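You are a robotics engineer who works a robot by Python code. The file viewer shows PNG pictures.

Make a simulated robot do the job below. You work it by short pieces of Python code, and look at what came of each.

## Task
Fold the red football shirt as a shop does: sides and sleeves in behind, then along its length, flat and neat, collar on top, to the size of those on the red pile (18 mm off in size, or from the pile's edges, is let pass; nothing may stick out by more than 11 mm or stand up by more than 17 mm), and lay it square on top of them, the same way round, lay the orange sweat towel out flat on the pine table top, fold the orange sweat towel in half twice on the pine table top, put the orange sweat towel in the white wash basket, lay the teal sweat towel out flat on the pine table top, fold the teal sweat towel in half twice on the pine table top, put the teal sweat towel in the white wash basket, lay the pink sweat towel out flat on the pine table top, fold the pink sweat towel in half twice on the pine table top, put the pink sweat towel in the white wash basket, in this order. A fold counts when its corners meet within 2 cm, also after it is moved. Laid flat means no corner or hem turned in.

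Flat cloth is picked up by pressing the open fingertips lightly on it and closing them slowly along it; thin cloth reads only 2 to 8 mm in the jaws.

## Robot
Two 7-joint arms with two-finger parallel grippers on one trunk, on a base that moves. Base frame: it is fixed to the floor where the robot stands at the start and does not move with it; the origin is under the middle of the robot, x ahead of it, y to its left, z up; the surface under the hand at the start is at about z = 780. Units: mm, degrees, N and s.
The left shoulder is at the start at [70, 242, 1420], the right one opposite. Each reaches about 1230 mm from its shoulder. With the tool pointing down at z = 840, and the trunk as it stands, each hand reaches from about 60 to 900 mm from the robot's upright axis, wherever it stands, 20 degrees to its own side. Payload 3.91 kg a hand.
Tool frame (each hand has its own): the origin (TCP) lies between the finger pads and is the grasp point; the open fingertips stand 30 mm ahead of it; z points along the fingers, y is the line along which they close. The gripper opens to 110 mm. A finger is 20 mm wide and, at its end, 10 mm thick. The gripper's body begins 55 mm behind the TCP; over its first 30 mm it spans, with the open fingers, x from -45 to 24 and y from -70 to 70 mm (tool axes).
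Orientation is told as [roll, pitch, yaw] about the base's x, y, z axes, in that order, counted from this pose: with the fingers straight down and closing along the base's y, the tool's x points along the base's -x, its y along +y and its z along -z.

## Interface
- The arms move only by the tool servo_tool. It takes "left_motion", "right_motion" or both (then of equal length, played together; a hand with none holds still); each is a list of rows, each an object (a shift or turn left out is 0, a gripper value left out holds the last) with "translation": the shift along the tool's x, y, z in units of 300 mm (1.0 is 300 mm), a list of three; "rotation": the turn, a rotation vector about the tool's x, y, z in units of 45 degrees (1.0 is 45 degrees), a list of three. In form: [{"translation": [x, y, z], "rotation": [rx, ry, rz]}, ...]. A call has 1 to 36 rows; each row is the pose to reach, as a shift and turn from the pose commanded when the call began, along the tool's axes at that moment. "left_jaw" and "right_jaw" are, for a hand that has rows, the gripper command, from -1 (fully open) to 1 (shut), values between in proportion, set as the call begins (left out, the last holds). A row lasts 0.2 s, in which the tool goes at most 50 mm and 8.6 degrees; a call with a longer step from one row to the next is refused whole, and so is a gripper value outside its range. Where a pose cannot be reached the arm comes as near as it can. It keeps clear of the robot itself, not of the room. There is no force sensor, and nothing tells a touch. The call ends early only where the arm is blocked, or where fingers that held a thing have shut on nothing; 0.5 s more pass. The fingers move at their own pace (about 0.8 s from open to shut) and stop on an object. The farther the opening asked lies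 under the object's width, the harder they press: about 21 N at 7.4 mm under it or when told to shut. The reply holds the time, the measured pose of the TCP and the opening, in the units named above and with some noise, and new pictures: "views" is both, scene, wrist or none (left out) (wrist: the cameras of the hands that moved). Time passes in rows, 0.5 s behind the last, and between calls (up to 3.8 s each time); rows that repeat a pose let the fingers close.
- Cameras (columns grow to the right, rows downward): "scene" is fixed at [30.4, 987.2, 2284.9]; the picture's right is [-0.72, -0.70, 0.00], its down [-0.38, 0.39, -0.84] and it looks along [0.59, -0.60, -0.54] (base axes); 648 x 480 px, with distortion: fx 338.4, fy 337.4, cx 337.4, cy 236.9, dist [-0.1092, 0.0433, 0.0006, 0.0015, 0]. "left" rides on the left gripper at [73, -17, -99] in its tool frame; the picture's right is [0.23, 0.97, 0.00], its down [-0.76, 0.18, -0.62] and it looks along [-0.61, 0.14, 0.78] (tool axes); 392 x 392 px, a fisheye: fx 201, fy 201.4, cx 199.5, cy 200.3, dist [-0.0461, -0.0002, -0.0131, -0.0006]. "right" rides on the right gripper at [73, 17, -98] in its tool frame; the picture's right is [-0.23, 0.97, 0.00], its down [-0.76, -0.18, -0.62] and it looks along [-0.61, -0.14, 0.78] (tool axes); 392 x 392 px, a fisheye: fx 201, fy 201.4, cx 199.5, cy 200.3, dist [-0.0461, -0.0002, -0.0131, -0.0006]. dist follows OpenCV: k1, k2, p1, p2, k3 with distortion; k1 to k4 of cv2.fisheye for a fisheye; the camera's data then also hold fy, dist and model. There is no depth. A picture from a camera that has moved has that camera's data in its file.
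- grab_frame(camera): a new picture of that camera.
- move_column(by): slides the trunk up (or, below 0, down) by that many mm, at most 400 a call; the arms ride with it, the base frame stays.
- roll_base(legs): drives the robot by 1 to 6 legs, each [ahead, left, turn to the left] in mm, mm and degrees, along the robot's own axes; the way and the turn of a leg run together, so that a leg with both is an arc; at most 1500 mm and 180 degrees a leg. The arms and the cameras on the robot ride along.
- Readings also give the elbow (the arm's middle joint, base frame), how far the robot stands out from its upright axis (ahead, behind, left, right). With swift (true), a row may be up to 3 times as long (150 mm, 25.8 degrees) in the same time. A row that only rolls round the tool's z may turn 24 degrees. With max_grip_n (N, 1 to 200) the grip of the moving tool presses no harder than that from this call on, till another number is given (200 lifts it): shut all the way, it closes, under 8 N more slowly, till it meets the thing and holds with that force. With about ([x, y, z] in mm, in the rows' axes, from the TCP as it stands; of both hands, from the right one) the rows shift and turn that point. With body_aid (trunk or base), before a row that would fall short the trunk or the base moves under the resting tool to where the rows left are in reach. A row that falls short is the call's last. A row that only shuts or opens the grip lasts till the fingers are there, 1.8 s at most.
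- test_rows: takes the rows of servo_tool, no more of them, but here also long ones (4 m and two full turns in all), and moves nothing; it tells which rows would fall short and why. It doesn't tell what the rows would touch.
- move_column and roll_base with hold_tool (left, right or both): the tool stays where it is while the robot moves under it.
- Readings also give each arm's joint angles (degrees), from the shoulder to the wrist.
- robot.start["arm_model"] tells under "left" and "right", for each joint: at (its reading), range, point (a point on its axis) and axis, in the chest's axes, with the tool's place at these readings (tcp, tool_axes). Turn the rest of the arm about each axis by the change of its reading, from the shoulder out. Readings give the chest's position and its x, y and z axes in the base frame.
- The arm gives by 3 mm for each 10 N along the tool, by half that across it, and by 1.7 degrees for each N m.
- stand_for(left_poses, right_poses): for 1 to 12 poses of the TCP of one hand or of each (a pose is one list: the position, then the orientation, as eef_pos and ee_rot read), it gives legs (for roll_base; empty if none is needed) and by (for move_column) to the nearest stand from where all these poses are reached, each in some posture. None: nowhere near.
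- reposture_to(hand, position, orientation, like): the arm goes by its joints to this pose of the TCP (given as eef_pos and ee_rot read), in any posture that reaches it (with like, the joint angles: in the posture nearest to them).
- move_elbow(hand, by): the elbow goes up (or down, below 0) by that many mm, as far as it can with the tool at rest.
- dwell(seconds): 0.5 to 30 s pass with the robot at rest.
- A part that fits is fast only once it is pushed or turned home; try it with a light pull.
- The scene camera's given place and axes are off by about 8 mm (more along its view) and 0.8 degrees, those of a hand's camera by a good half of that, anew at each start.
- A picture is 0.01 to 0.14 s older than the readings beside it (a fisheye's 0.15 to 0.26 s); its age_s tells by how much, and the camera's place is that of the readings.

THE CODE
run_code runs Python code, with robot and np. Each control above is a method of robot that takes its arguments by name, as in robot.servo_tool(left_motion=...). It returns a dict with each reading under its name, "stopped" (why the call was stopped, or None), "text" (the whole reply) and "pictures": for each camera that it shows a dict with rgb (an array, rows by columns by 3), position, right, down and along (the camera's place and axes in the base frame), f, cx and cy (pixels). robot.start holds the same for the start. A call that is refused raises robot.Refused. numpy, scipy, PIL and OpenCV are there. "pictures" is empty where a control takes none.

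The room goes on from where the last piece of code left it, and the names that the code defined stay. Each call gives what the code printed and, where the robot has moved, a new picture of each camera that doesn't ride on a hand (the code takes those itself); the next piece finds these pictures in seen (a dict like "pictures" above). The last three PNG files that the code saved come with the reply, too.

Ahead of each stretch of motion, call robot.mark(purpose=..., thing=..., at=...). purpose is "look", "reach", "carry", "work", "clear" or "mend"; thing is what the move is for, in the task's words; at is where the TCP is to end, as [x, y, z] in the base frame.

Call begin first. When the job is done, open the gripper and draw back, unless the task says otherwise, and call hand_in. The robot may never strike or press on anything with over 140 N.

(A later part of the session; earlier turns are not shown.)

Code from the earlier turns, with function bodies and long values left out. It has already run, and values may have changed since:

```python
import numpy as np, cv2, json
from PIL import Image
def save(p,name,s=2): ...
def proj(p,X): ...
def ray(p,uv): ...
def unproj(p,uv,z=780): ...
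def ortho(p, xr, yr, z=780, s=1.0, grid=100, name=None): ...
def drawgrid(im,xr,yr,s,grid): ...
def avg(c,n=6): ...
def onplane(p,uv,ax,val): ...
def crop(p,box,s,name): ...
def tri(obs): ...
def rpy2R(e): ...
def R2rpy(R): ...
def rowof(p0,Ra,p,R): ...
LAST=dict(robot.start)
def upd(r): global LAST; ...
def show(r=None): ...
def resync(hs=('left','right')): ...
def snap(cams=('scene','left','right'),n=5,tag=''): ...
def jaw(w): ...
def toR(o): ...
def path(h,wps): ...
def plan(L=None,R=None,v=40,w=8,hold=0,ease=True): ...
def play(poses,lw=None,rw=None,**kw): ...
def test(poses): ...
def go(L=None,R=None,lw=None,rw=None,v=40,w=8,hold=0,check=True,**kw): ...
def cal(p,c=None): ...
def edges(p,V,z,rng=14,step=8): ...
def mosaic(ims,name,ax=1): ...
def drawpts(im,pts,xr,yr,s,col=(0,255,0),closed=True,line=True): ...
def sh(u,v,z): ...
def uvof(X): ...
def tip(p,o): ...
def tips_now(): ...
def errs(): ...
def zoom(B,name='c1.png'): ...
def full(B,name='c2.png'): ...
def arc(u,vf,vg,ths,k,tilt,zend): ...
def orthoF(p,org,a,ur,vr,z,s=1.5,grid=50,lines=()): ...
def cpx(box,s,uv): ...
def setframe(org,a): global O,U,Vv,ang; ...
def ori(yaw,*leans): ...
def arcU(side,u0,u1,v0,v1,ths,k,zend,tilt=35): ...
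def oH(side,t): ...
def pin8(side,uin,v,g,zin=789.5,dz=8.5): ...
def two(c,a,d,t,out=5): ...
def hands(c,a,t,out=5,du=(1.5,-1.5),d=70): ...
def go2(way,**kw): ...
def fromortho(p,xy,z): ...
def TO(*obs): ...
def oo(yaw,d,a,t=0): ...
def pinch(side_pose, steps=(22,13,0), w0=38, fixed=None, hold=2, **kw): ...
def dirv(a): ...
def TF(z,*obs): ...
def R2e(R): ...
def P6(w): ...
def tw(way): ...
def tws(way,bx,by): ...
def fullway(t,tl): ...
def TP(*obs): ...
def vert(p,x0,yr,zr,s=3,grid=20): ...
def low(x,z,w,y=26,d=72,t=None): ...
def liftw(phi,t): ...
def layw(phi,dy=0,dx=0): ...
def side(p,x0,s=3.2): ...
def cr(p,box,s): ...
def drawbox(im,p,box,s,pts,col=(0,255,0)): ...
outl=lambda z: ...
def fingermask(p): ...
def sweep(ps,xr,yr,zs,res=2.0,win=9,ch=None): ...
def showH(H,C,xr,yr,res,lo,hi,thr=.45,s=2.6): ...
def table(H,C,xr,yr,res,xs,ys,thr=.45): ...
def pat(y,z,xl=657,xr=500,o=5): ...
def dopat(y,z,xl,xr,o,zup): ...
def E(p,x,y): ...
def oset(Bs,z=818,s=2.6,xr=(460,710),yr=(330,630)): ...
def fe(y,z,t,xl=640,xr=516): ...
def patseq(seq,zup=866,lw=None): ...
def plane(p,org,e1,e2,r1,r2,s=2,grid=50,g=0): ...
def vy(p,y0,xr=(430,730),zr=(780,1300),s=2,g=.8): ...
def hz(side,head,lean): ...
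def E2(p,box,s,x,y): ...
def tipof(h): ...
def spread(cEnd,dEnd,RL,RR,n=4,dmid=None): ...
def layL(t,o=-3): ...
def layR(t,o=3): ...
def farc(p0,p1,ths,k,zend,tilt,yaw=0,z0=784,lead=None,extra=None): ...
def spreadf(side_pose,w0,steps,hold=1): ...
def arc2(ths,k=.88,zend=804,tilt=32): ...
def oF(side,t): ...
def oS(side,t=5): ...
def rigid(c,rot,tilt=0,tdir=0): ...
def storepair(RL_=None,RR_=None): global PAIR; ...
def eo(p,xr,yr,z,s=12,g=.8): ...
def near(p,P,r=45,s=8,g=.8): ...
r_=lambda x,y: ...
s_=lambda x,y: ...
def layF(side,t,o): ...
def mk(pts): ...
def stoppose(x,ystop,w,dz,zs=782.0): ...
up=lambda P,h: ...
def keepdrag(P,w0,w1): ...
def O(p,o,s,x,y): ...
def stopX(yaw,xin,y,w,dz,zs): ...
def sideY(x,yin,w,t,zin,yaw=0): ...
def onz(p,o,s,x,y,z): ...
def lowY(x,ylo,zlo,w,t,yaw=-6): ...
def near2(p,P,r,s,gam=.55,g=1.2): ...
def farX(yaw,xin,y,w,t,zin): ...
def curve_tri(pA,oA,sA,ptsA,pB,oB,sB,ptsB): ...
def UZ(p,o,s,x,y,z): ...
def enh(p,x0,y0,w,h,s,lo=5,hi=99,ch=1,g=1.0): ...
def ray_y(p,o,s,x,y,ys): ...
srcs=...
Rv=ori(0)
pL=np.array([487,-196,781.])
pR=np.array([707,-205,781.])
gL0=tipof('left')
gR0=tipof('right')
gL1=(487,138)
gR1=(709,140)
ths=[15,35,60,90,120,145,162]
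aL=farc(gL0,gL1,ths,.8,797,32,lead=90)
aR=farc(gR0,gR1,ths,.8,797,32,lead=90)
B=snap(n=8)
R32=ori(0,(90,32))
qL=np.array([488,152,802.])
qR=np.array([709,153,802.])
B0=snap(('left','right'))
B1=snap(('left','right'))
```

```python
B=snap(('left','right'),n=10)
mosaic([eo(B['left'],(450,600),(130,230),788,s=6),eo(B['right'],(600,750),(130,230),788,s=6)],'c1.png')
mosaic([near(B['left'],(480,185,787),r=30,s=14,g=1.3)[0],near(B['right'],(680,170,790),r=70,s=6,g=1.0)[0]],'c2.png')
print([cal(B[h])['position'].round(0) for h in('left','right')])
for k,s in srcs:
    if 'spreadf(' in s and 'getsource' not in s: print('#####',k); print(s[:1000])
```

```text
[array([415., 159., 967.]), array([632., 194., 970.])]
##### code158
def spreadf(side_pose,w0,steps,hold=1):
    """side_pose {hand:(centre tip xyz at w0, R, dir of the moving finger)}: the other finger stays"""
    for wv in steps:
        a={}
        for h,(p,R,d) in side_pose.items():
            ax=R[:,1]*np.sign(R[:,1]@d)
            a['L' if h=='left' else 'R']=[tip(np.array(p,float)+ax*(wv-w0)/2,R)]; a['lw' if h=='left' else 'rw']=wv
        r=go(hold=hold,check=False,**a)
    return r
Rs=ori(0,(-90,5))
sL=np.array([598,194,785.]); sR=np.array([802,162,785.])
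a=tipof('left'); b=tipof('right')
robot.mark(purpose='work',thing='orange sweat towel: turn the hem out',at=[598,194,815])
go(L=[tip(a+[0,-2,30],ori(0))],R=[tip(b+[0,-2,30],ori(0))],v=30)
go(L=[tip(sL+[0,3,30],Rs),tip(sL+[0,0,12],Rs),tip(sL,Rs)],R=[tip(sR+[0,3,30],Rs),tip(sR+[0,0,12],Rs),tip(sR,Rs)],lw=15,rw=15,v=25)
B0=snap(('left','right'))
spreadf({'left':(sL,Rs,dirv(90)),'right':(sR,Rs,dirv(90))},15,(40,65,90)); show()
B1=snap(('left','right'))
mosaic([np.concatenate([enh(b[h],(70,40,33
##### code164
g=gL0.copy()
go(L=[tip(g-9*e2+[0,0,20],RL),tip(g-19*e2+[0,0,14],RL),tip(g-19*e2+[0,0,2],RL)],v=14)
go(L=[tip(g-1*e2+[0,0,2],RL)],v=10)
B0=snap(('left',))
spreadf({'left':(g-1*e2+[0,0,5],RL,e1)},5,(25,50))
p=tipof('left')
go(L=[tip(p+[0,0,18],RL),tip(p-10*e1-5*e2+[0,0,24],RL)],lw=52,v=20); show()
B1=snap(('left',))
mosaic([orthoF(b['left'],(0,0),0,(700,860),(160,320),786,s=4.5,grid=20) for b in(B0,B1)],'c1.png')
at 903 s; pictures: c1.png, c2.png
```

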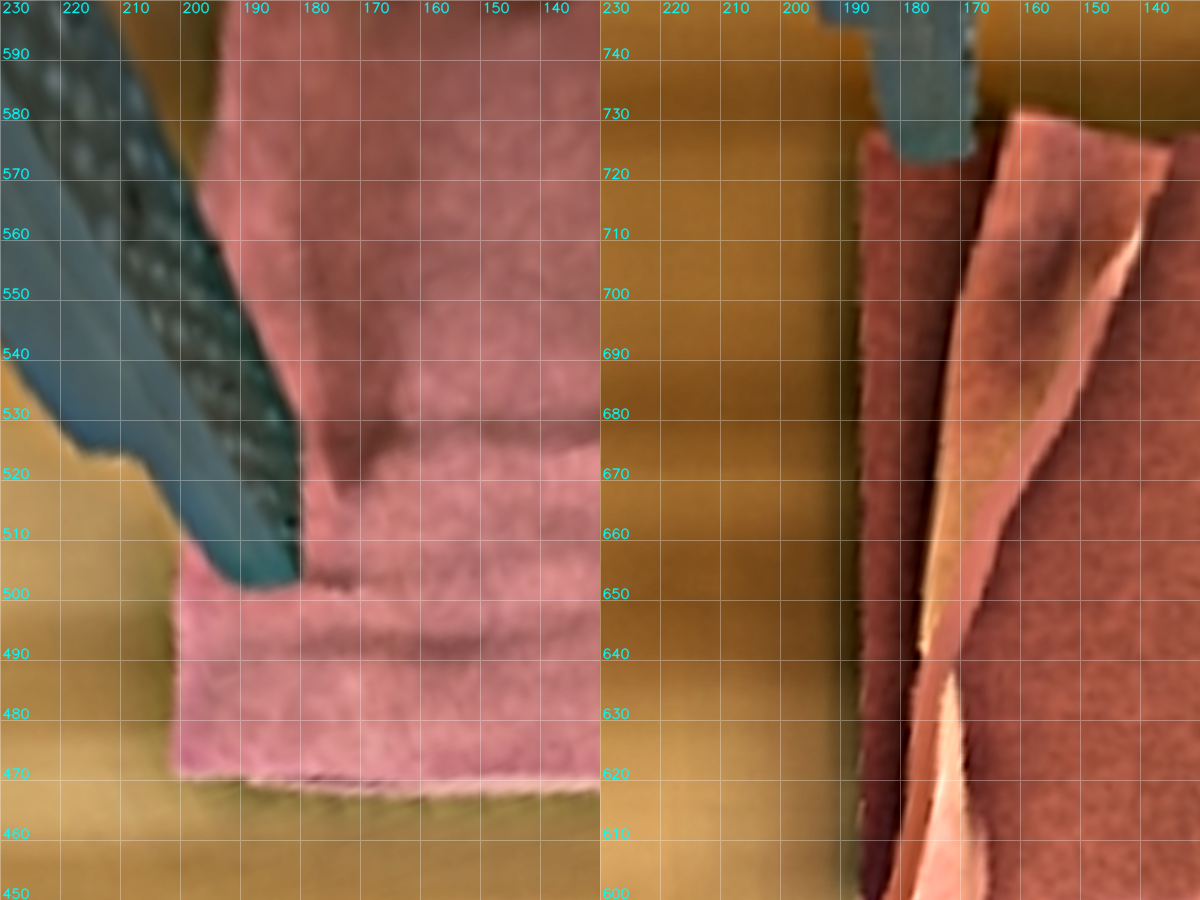

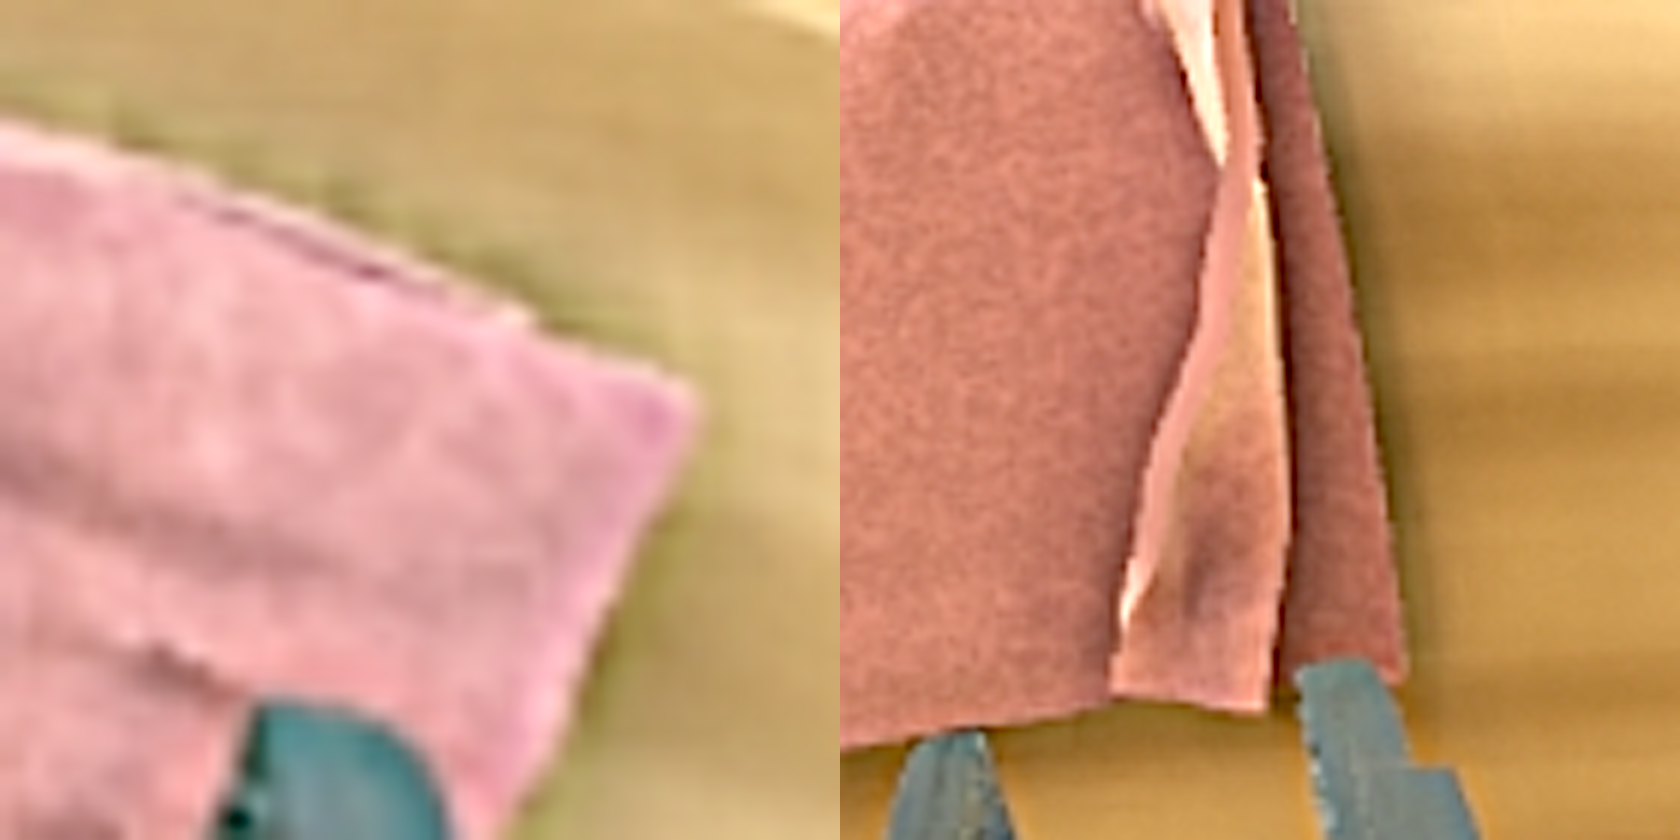

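```python
Rs=ori(0,(-90,5)); sR=np.array([700,116,788.])
robot.mark(purpose='mend',thing='pink sweat towel: turn the hem out',at=[700,114,818])
PL,_=stoppose(492,-16,36,7.5); up=lambda P,h:(P[0]+np.array([0,0,h]),P[1])
go(L=[tip((490,90,842),ori(0)),up(PL,45),up(PL,36)],R=[tip(sR+[2,6,38],Rs),tip(sR+[0,0,14],Rs),tip(sR,Rs)],lw=36,rw=15,v=34)
spreadf({'right':(sR,Rs,dirv(90))},15,(42,70)); show()
B1=snap(('left','right'),8)
mosaic([eo(B1['left'],(450,530),(-50,220),788,s=6),eo(B1['right'],(640,760),(-50,220),788,s=6)],'c1.png',0)
full(B1,'c3.png')
```

```text
left [492.3, -5.1, 851.7] [9.3, 0.0, 0.1] w 36.2 cmd [492.   -3.1 852.2] [9.4 0.  0. ] elb [516.0, 462.0, 1037.9] q [51.0, 29.6, -92.2, 127.2, 50.6, -102.8, 97.3]
right [700.3, 138.2, 821.0] [4.9, -0.2, 0.1] w 70.5 cmd [700.  140.8 820.3] [5. 0. 0.] elb [624.9, -361.0, 1136.0] q [67.4, 14.8, -99.8, 96.7, 65.5, -72.9, 86.3]
t 906.2 stopped None base [68.0, -12.7, -0.0] chest [79.0, -13.1, 1345.7]
at 906 s; pictures: scene, c1.png, c3.png
```

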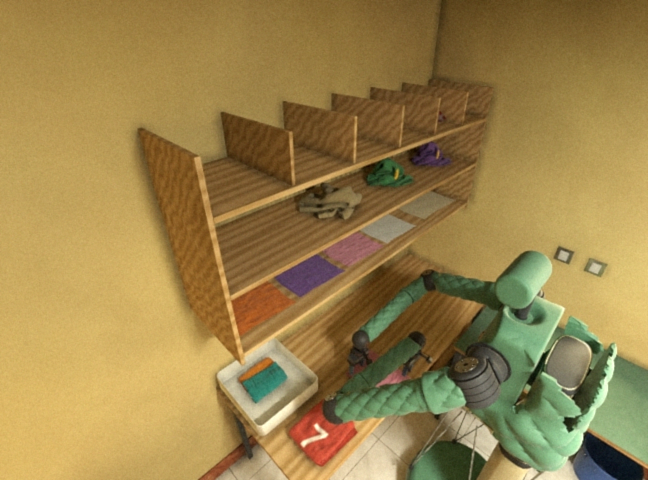

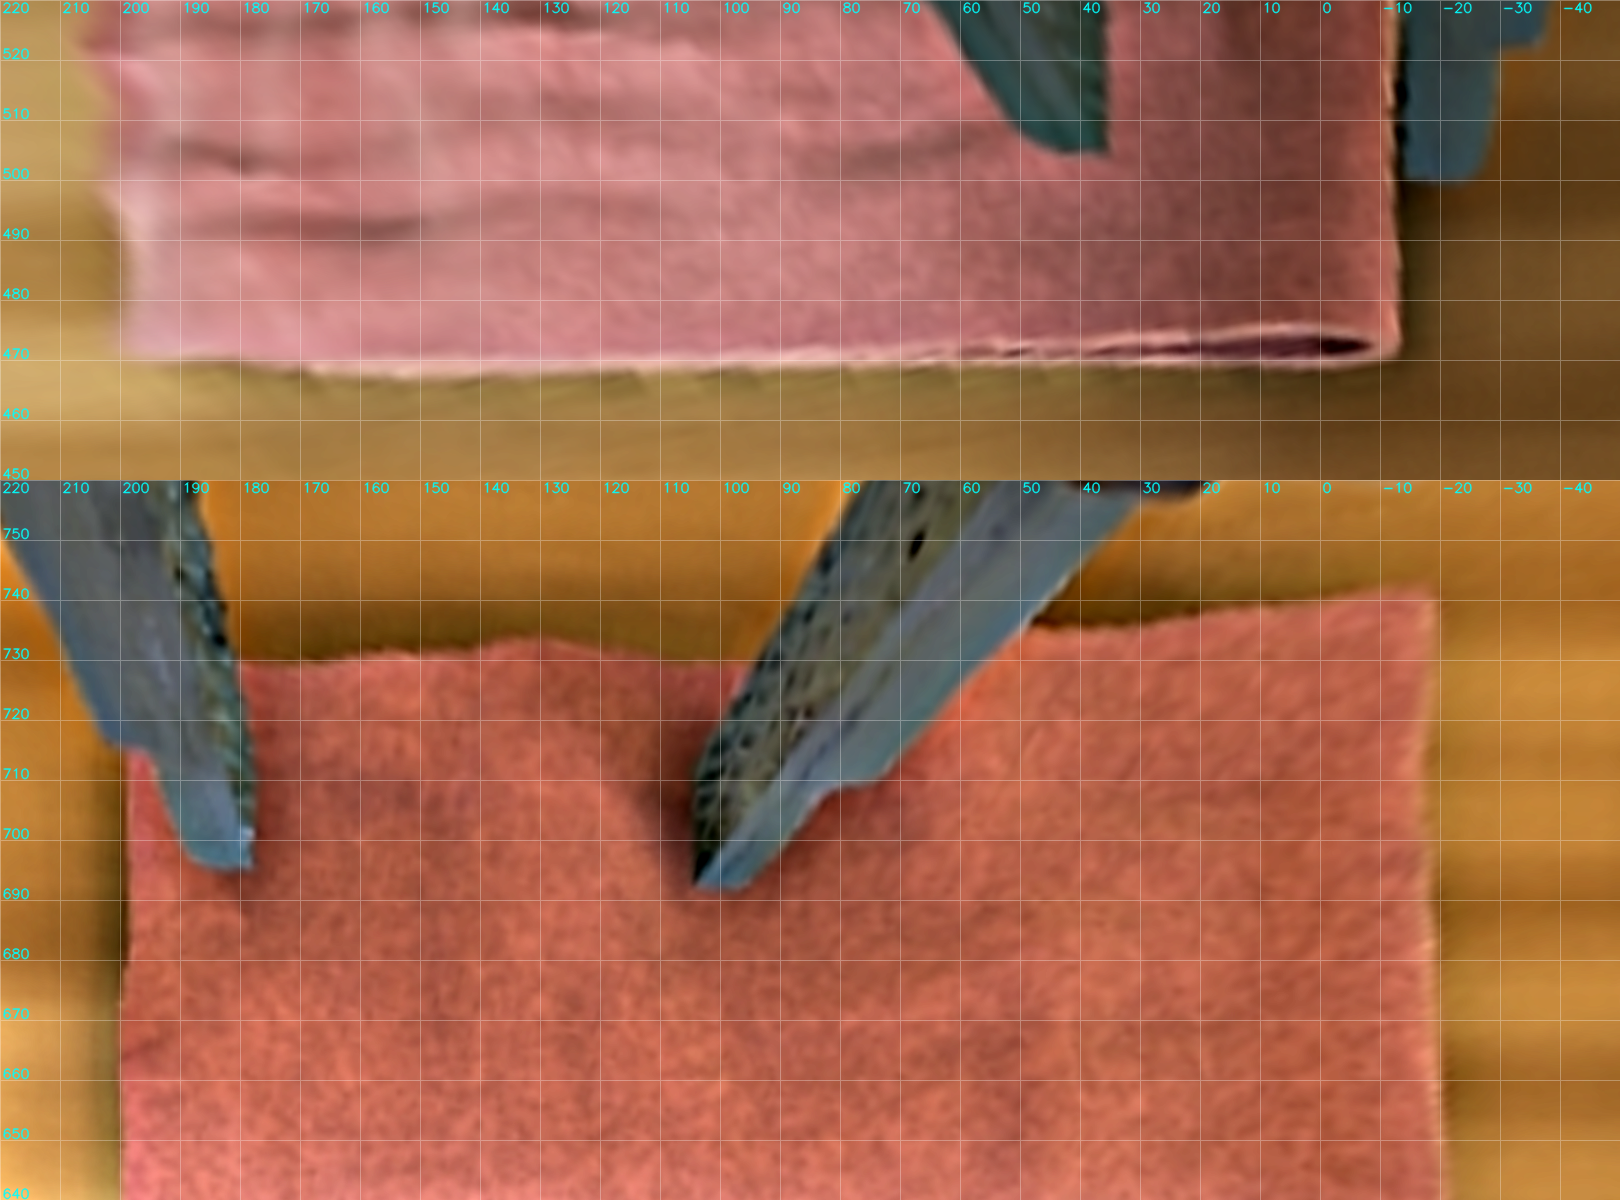

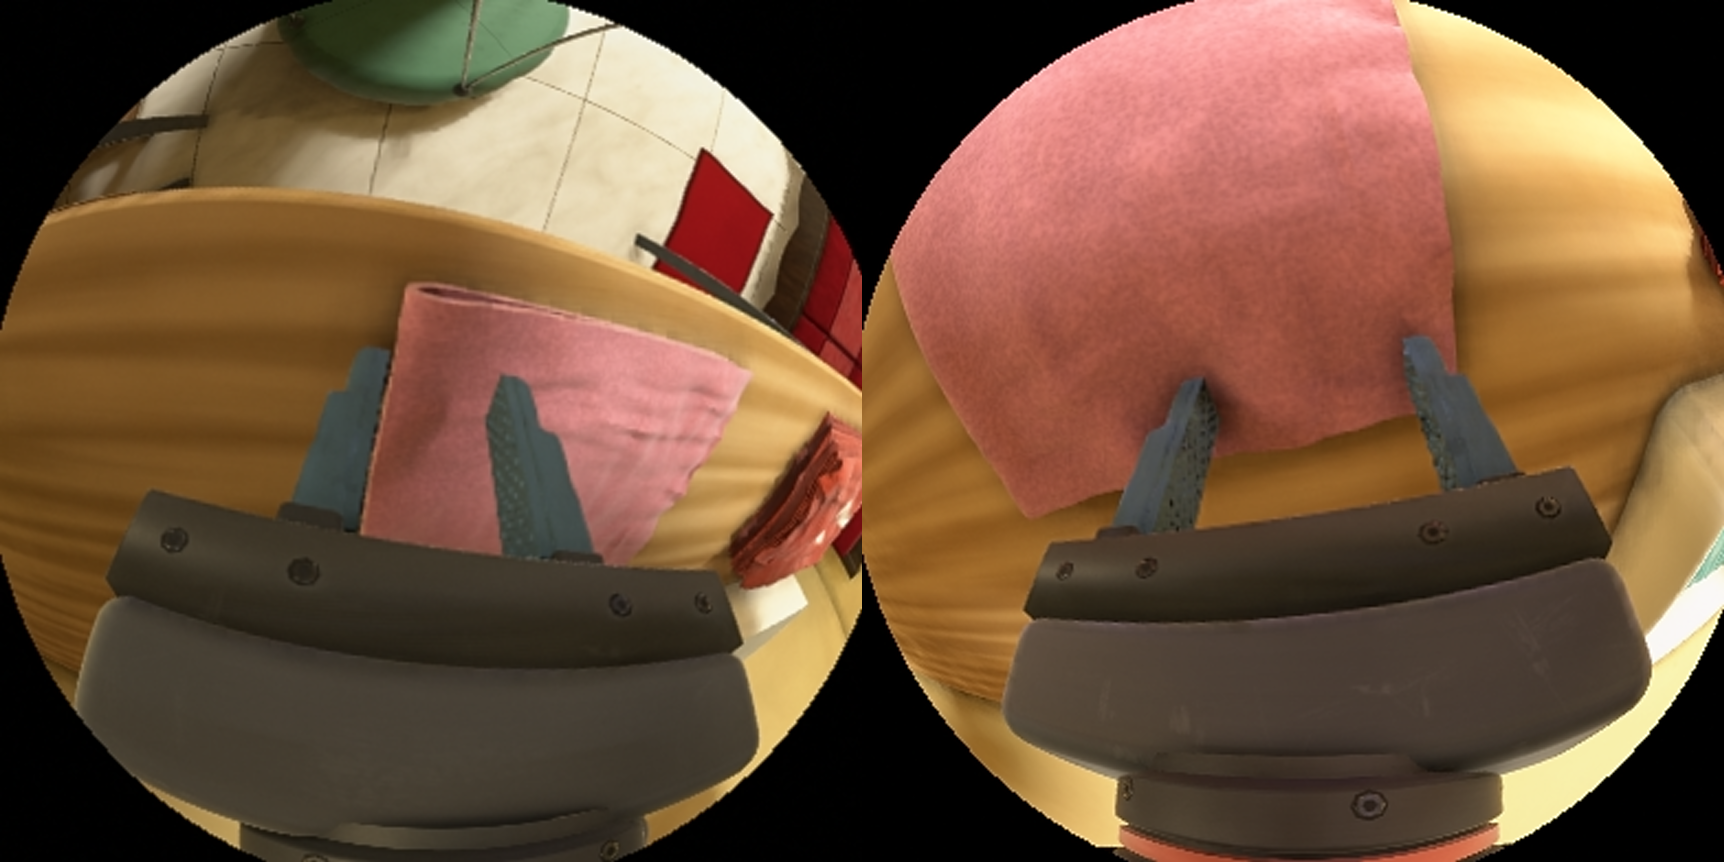

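```python
robot.mark(purpose='mend',thing='pink sweat towel: square the first fold',at=[492,0,816])
(PL,t),(PR,_)=stoppose(494,-12,36,7.5),stoppose(700,-12,36,7.5)
a=tipof('right')
go(R=[tip(a+[0,0,14],Rs),tip(a+[0,-30,36],Rs),up(PR,40),up(PR,22)],L=[up(PL,30),up(PL,26),up(PL,24),up(PL,22)],rw=None,v=36)
B0=snap(('left','right'))
go(L=[up(PL,20)],R=[up(PR,20)],rw=36,hold=1,check=False)
go(L=[PL],R=[PR],v=12); show()
B1=snap(('left','right'))
mosaic([eo(B1['left'],(450,530),(-50,220),788,s=6),eo(B1['right'],(670,750),(-50,220),788,s=6)],'c1.png',0)
```

```text
left [494.4, -2.1, 815.8] [9.4, 0.0, 0.1] w 36.2 cmd [494.    0.9 816.2] [9.4 0.  0. ] elb [504.0, 467.0, 1028.1] q [49.3, 30.2, -93.6, 124.5, 47.7, -99.9, 95.4]
right [699.9, -1.3, 816.2] [9.4, 0.1, 0.0] w 36.5 cmd [700.    0.9 816.2] [9.4 0.  0. ] elb [579.0, -500.0, 1149.0] q [66.7, 30.4, -99.8, 105.8, 65.2, -66.4, 80.0]
t 910.4 stopped None base [68.0, -12.7, -0.0] chest [78.6, -15.4, 1345.9]
at 910 s; pictures: scene, c1.png
```

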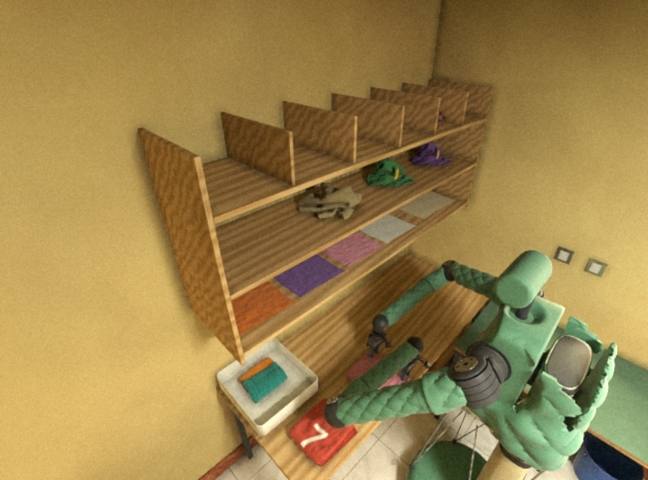

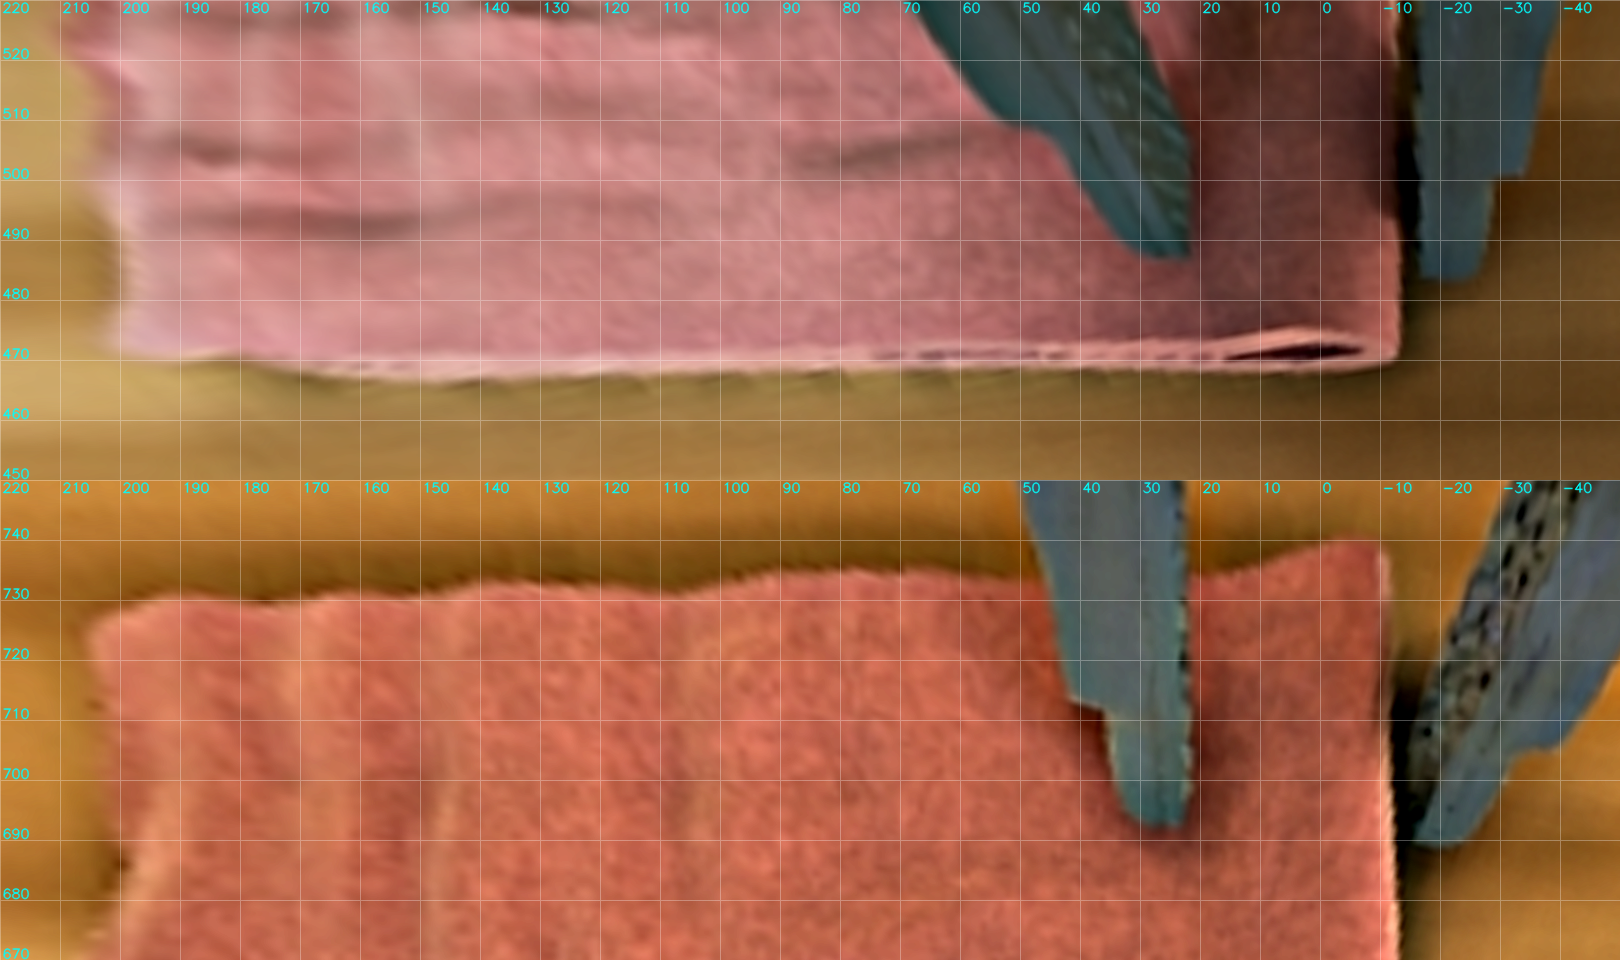

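```python
(PL1,t),(PR1,_)=stoppose(494,-11,21,7.5),stoppose(700,-11,21,7.5); print(t)
go(L=[PL1],R=[PR1],lw=21,rw=21,hold=1,v=10); show()
B2=snap(('left','right'),8)
mosaic([eo(B2['left'],(450,530),(-50,220),788,s=6),eo(B2['right'],(670,750),(-50,220),788,s=6)],'c1.png',0)
mosaic([near(b['left'],(475,190,787),r=16,s=22,g=1.3)[0] for b in (B1,B2)],'c2.png')
```

```text
14.000802386256614
left [494.3, -10.6, 815.6] [14.2, 0.0, 0.1] w 21.3 cmd [494.   -8.1 816.1] [14.  0.  0.] elb [515.0, 442.0, 1024.0] q [49.8, 27.3, -94.4, 122.7, 48.8, -104.8, 96.9]
right [700.3, -10.7, 816.0] [14.2, 0.2, 0.0] w 18.9 cmd [700.   -8.1 816.1] [14.  0.  0.] elb [564.0, -521.0, 1143.0] q [65.2, 32.9, -98.3, 106.6, 66.0, -62.0, 77.4]
t 911.3 stopped None base [68.0, -12.7, -0.0] chest [78.6, -15.6, 1345.9]
at 911 s; pictures: scene, c1.png, c2.png
```

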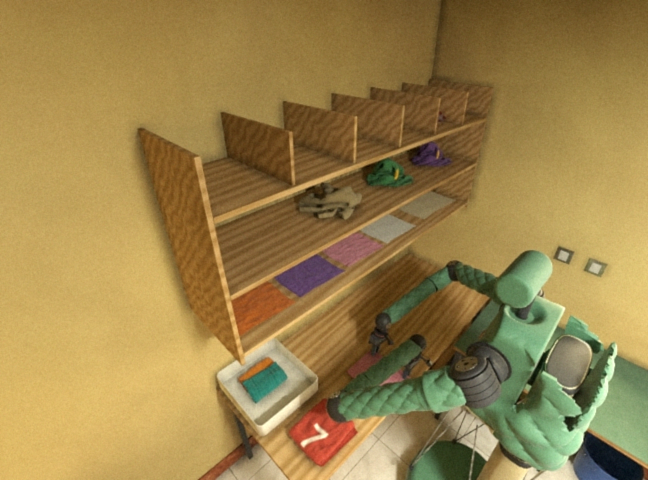

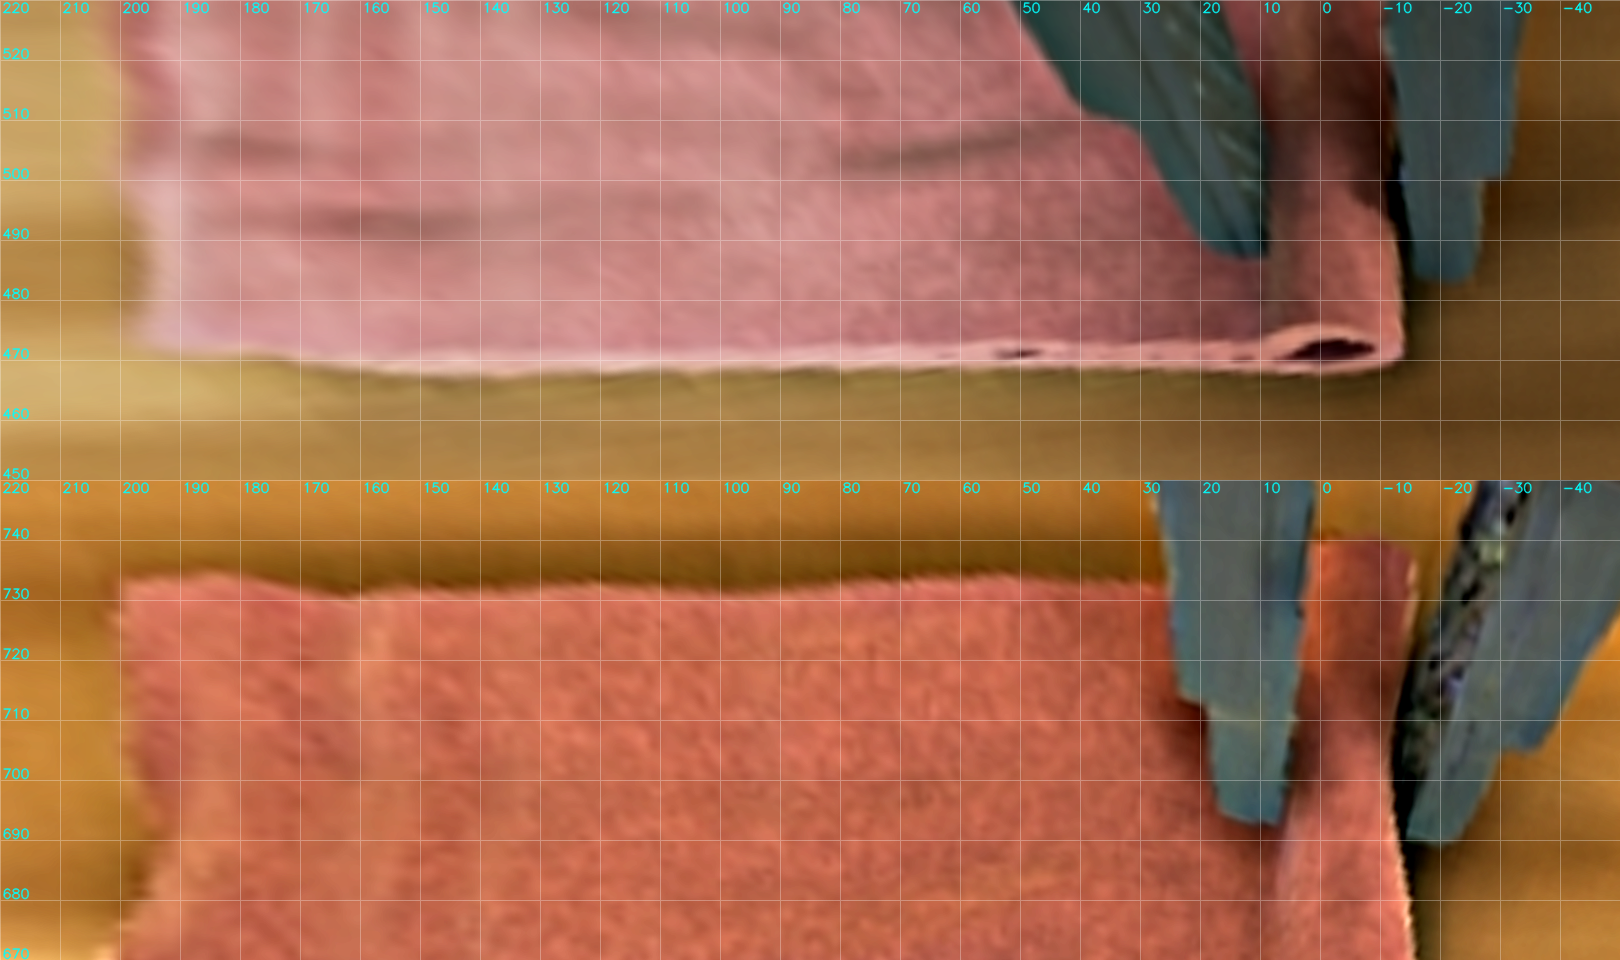

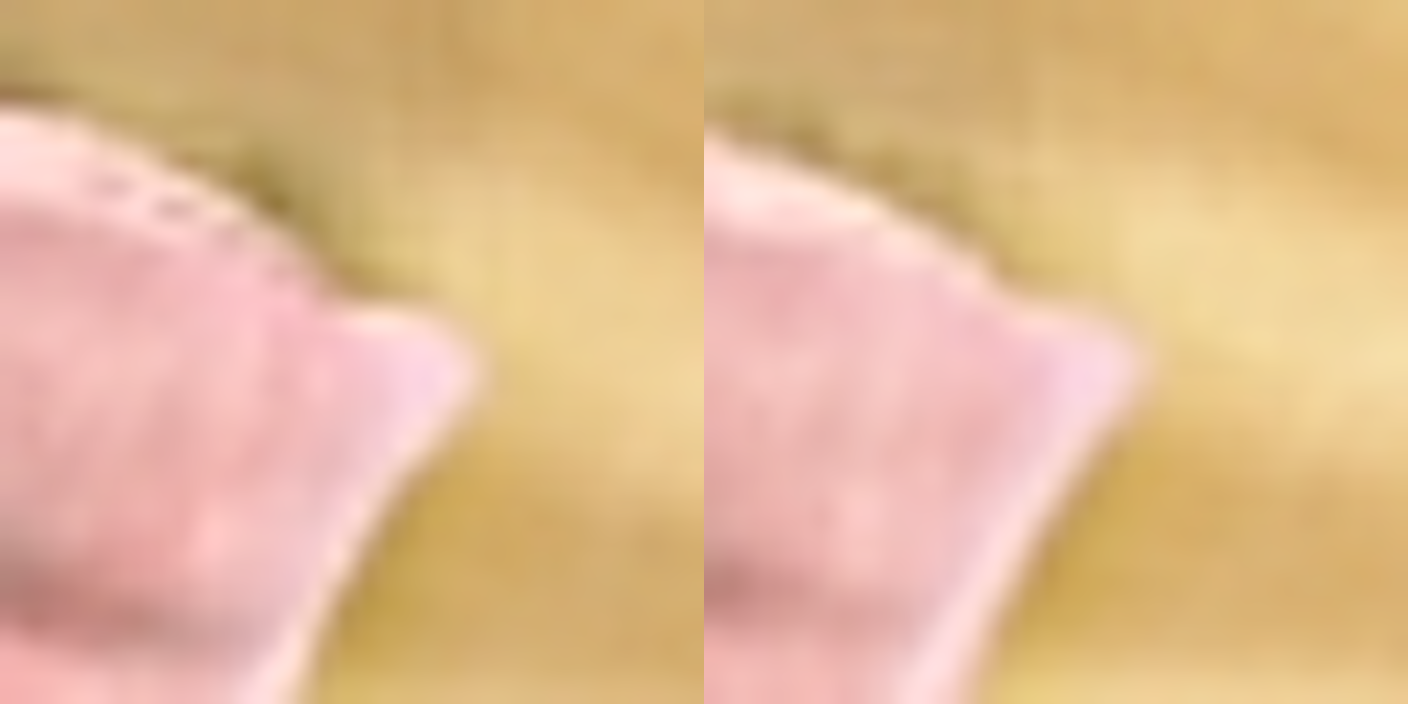

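```python
(PL1,t),(PR1,_)=stoppose(494,-10.5,13,6.5),stoppose(700,-10.5,13,6.5); print(t)
go(L=[PL1],R=[PR1],lw=13,rw=13,hold=1,v=10); show()
B3=snap(('left','right'),8)
mosaic([eo(B3['left'],(450,530),(-50,220),788,s=6),eo(B3['right'],(670,750),(-50,220),788,s=6)],'c1.png',0)
mosaic([near(b['left'],(475,190,787),r=16,s=22,g=1.3)[0] for b in (B1,B3)],'c2.png')
```

```text
16.41596170204978
left [494.6, -15.9, 815.8] [16.6, -0.1, 0.0] w 12.4 cmd [494.  -12.7 815.4] [16.4  0.   0. ] elb [530.0, 428.0, 1033.0] q [51.8, 25.7, -96.7, 121.6, 50.4, -105.8, 98.7]
right [700.2, -15.4, 815.6] [16.5, 0.0, 0.1] w 13.0 cmd [700.  -12.7 815.4] [16.4  0.   0. ] elb [557.0, -531.0, 1141.0] q [64.5, 34.1, -97.8, 107.0, 66.0, -59.9, 76.3]
t 912.2 stopped None base [68.0, -12.7, -0.0] chest [78.6, -15.8, 1346.4]
at 912 s; pictures: scene, c1.png, c2.png
```

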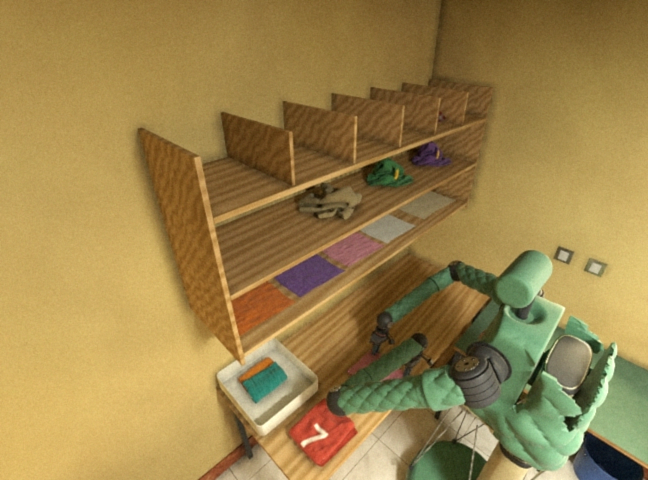

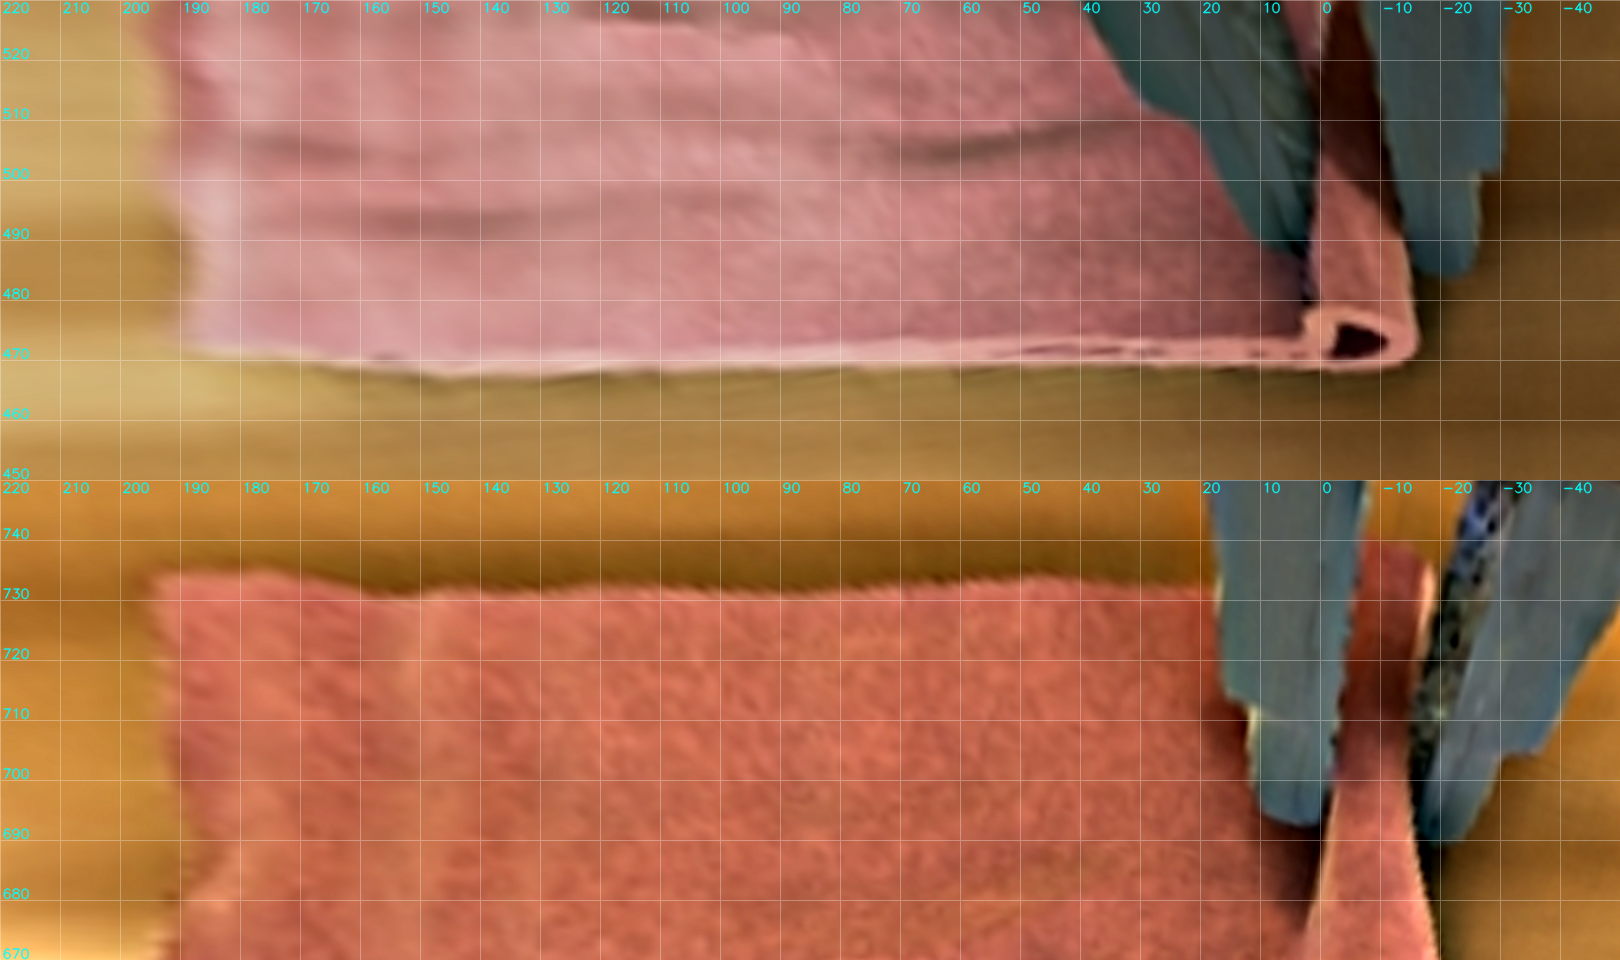

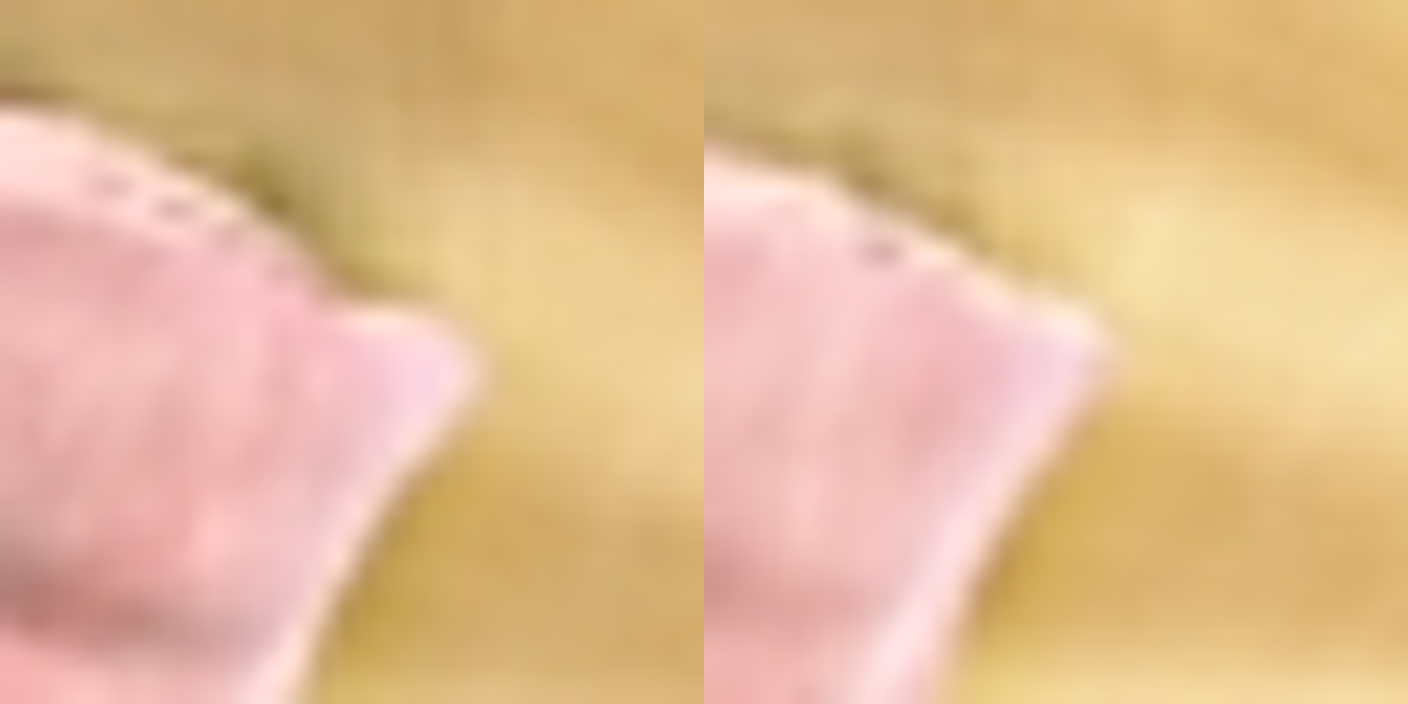

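```python
go(L=[keepdrag(PL1,13,36)],R=[keepdrag(PR1,13,36)],lw=36,rw=36,v=15,check=False)
robot.mark(purpose='reach',thing='pink sweat towel: corners of the near edge',at=[505,160,815])
a=tipof('left'); b=tipof('right')
go(L=[tip(a+[0,0,30],ori(0,(-90,8))),tip((497,150,865),ori(-30))],R=[tip(b+[0,0,30],ori(0,(-90,8))),tip((715,110,880),ori(25))],lw=52,rw=52,v=42,w=8.4); show()
B1=snap(('left','right'),8)
mosaic([eo(B1['left'],(450,530),(-50,220),788,s=6),eo(B1['right'],(670,750),(-50,220),788,s=6)],'c1.png',0)
mosaic([near(B1['left'],(475,185,787),r=25,s=14,g=1.3)[0],near(B1['right'],(725,185,787),r=25,s=14,g=1.3)[0]],'c2.png')
print([cal(B1[h])['position'].round(0) for h in('left','right')])
```

```text
left [496.9, 147.8, 895.1] [0.1, -0.3, -29.9] w 52.4 cmd [497. 150. 895.] [  0.   0. -30.] elb [443.0, 637.0, 1169.0] q [60.5, 53.1, -97.5, 138.3, 54.0, -83.5, 58.7]
right [714.9, 107.9, 909.5] [-0.1, 0.0, 25.1] w 51.8 cmd [715. 110. 910.] [ 0.  0. 25.] elb [648.0, -380.0, 1214.0] q [76.2, 16.8, -100.6, 101.5, 73.4, -78.6, 62.4]
t 914.9 stopped None base [67.9, -12.7, -0.0] chest [78.5, -11.6, 1346.0]
[array([424., 170., 993.]), array([ 638.,   91., 1017.])]
at 915 s; pictures: scene, c1.png, c2.png
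```

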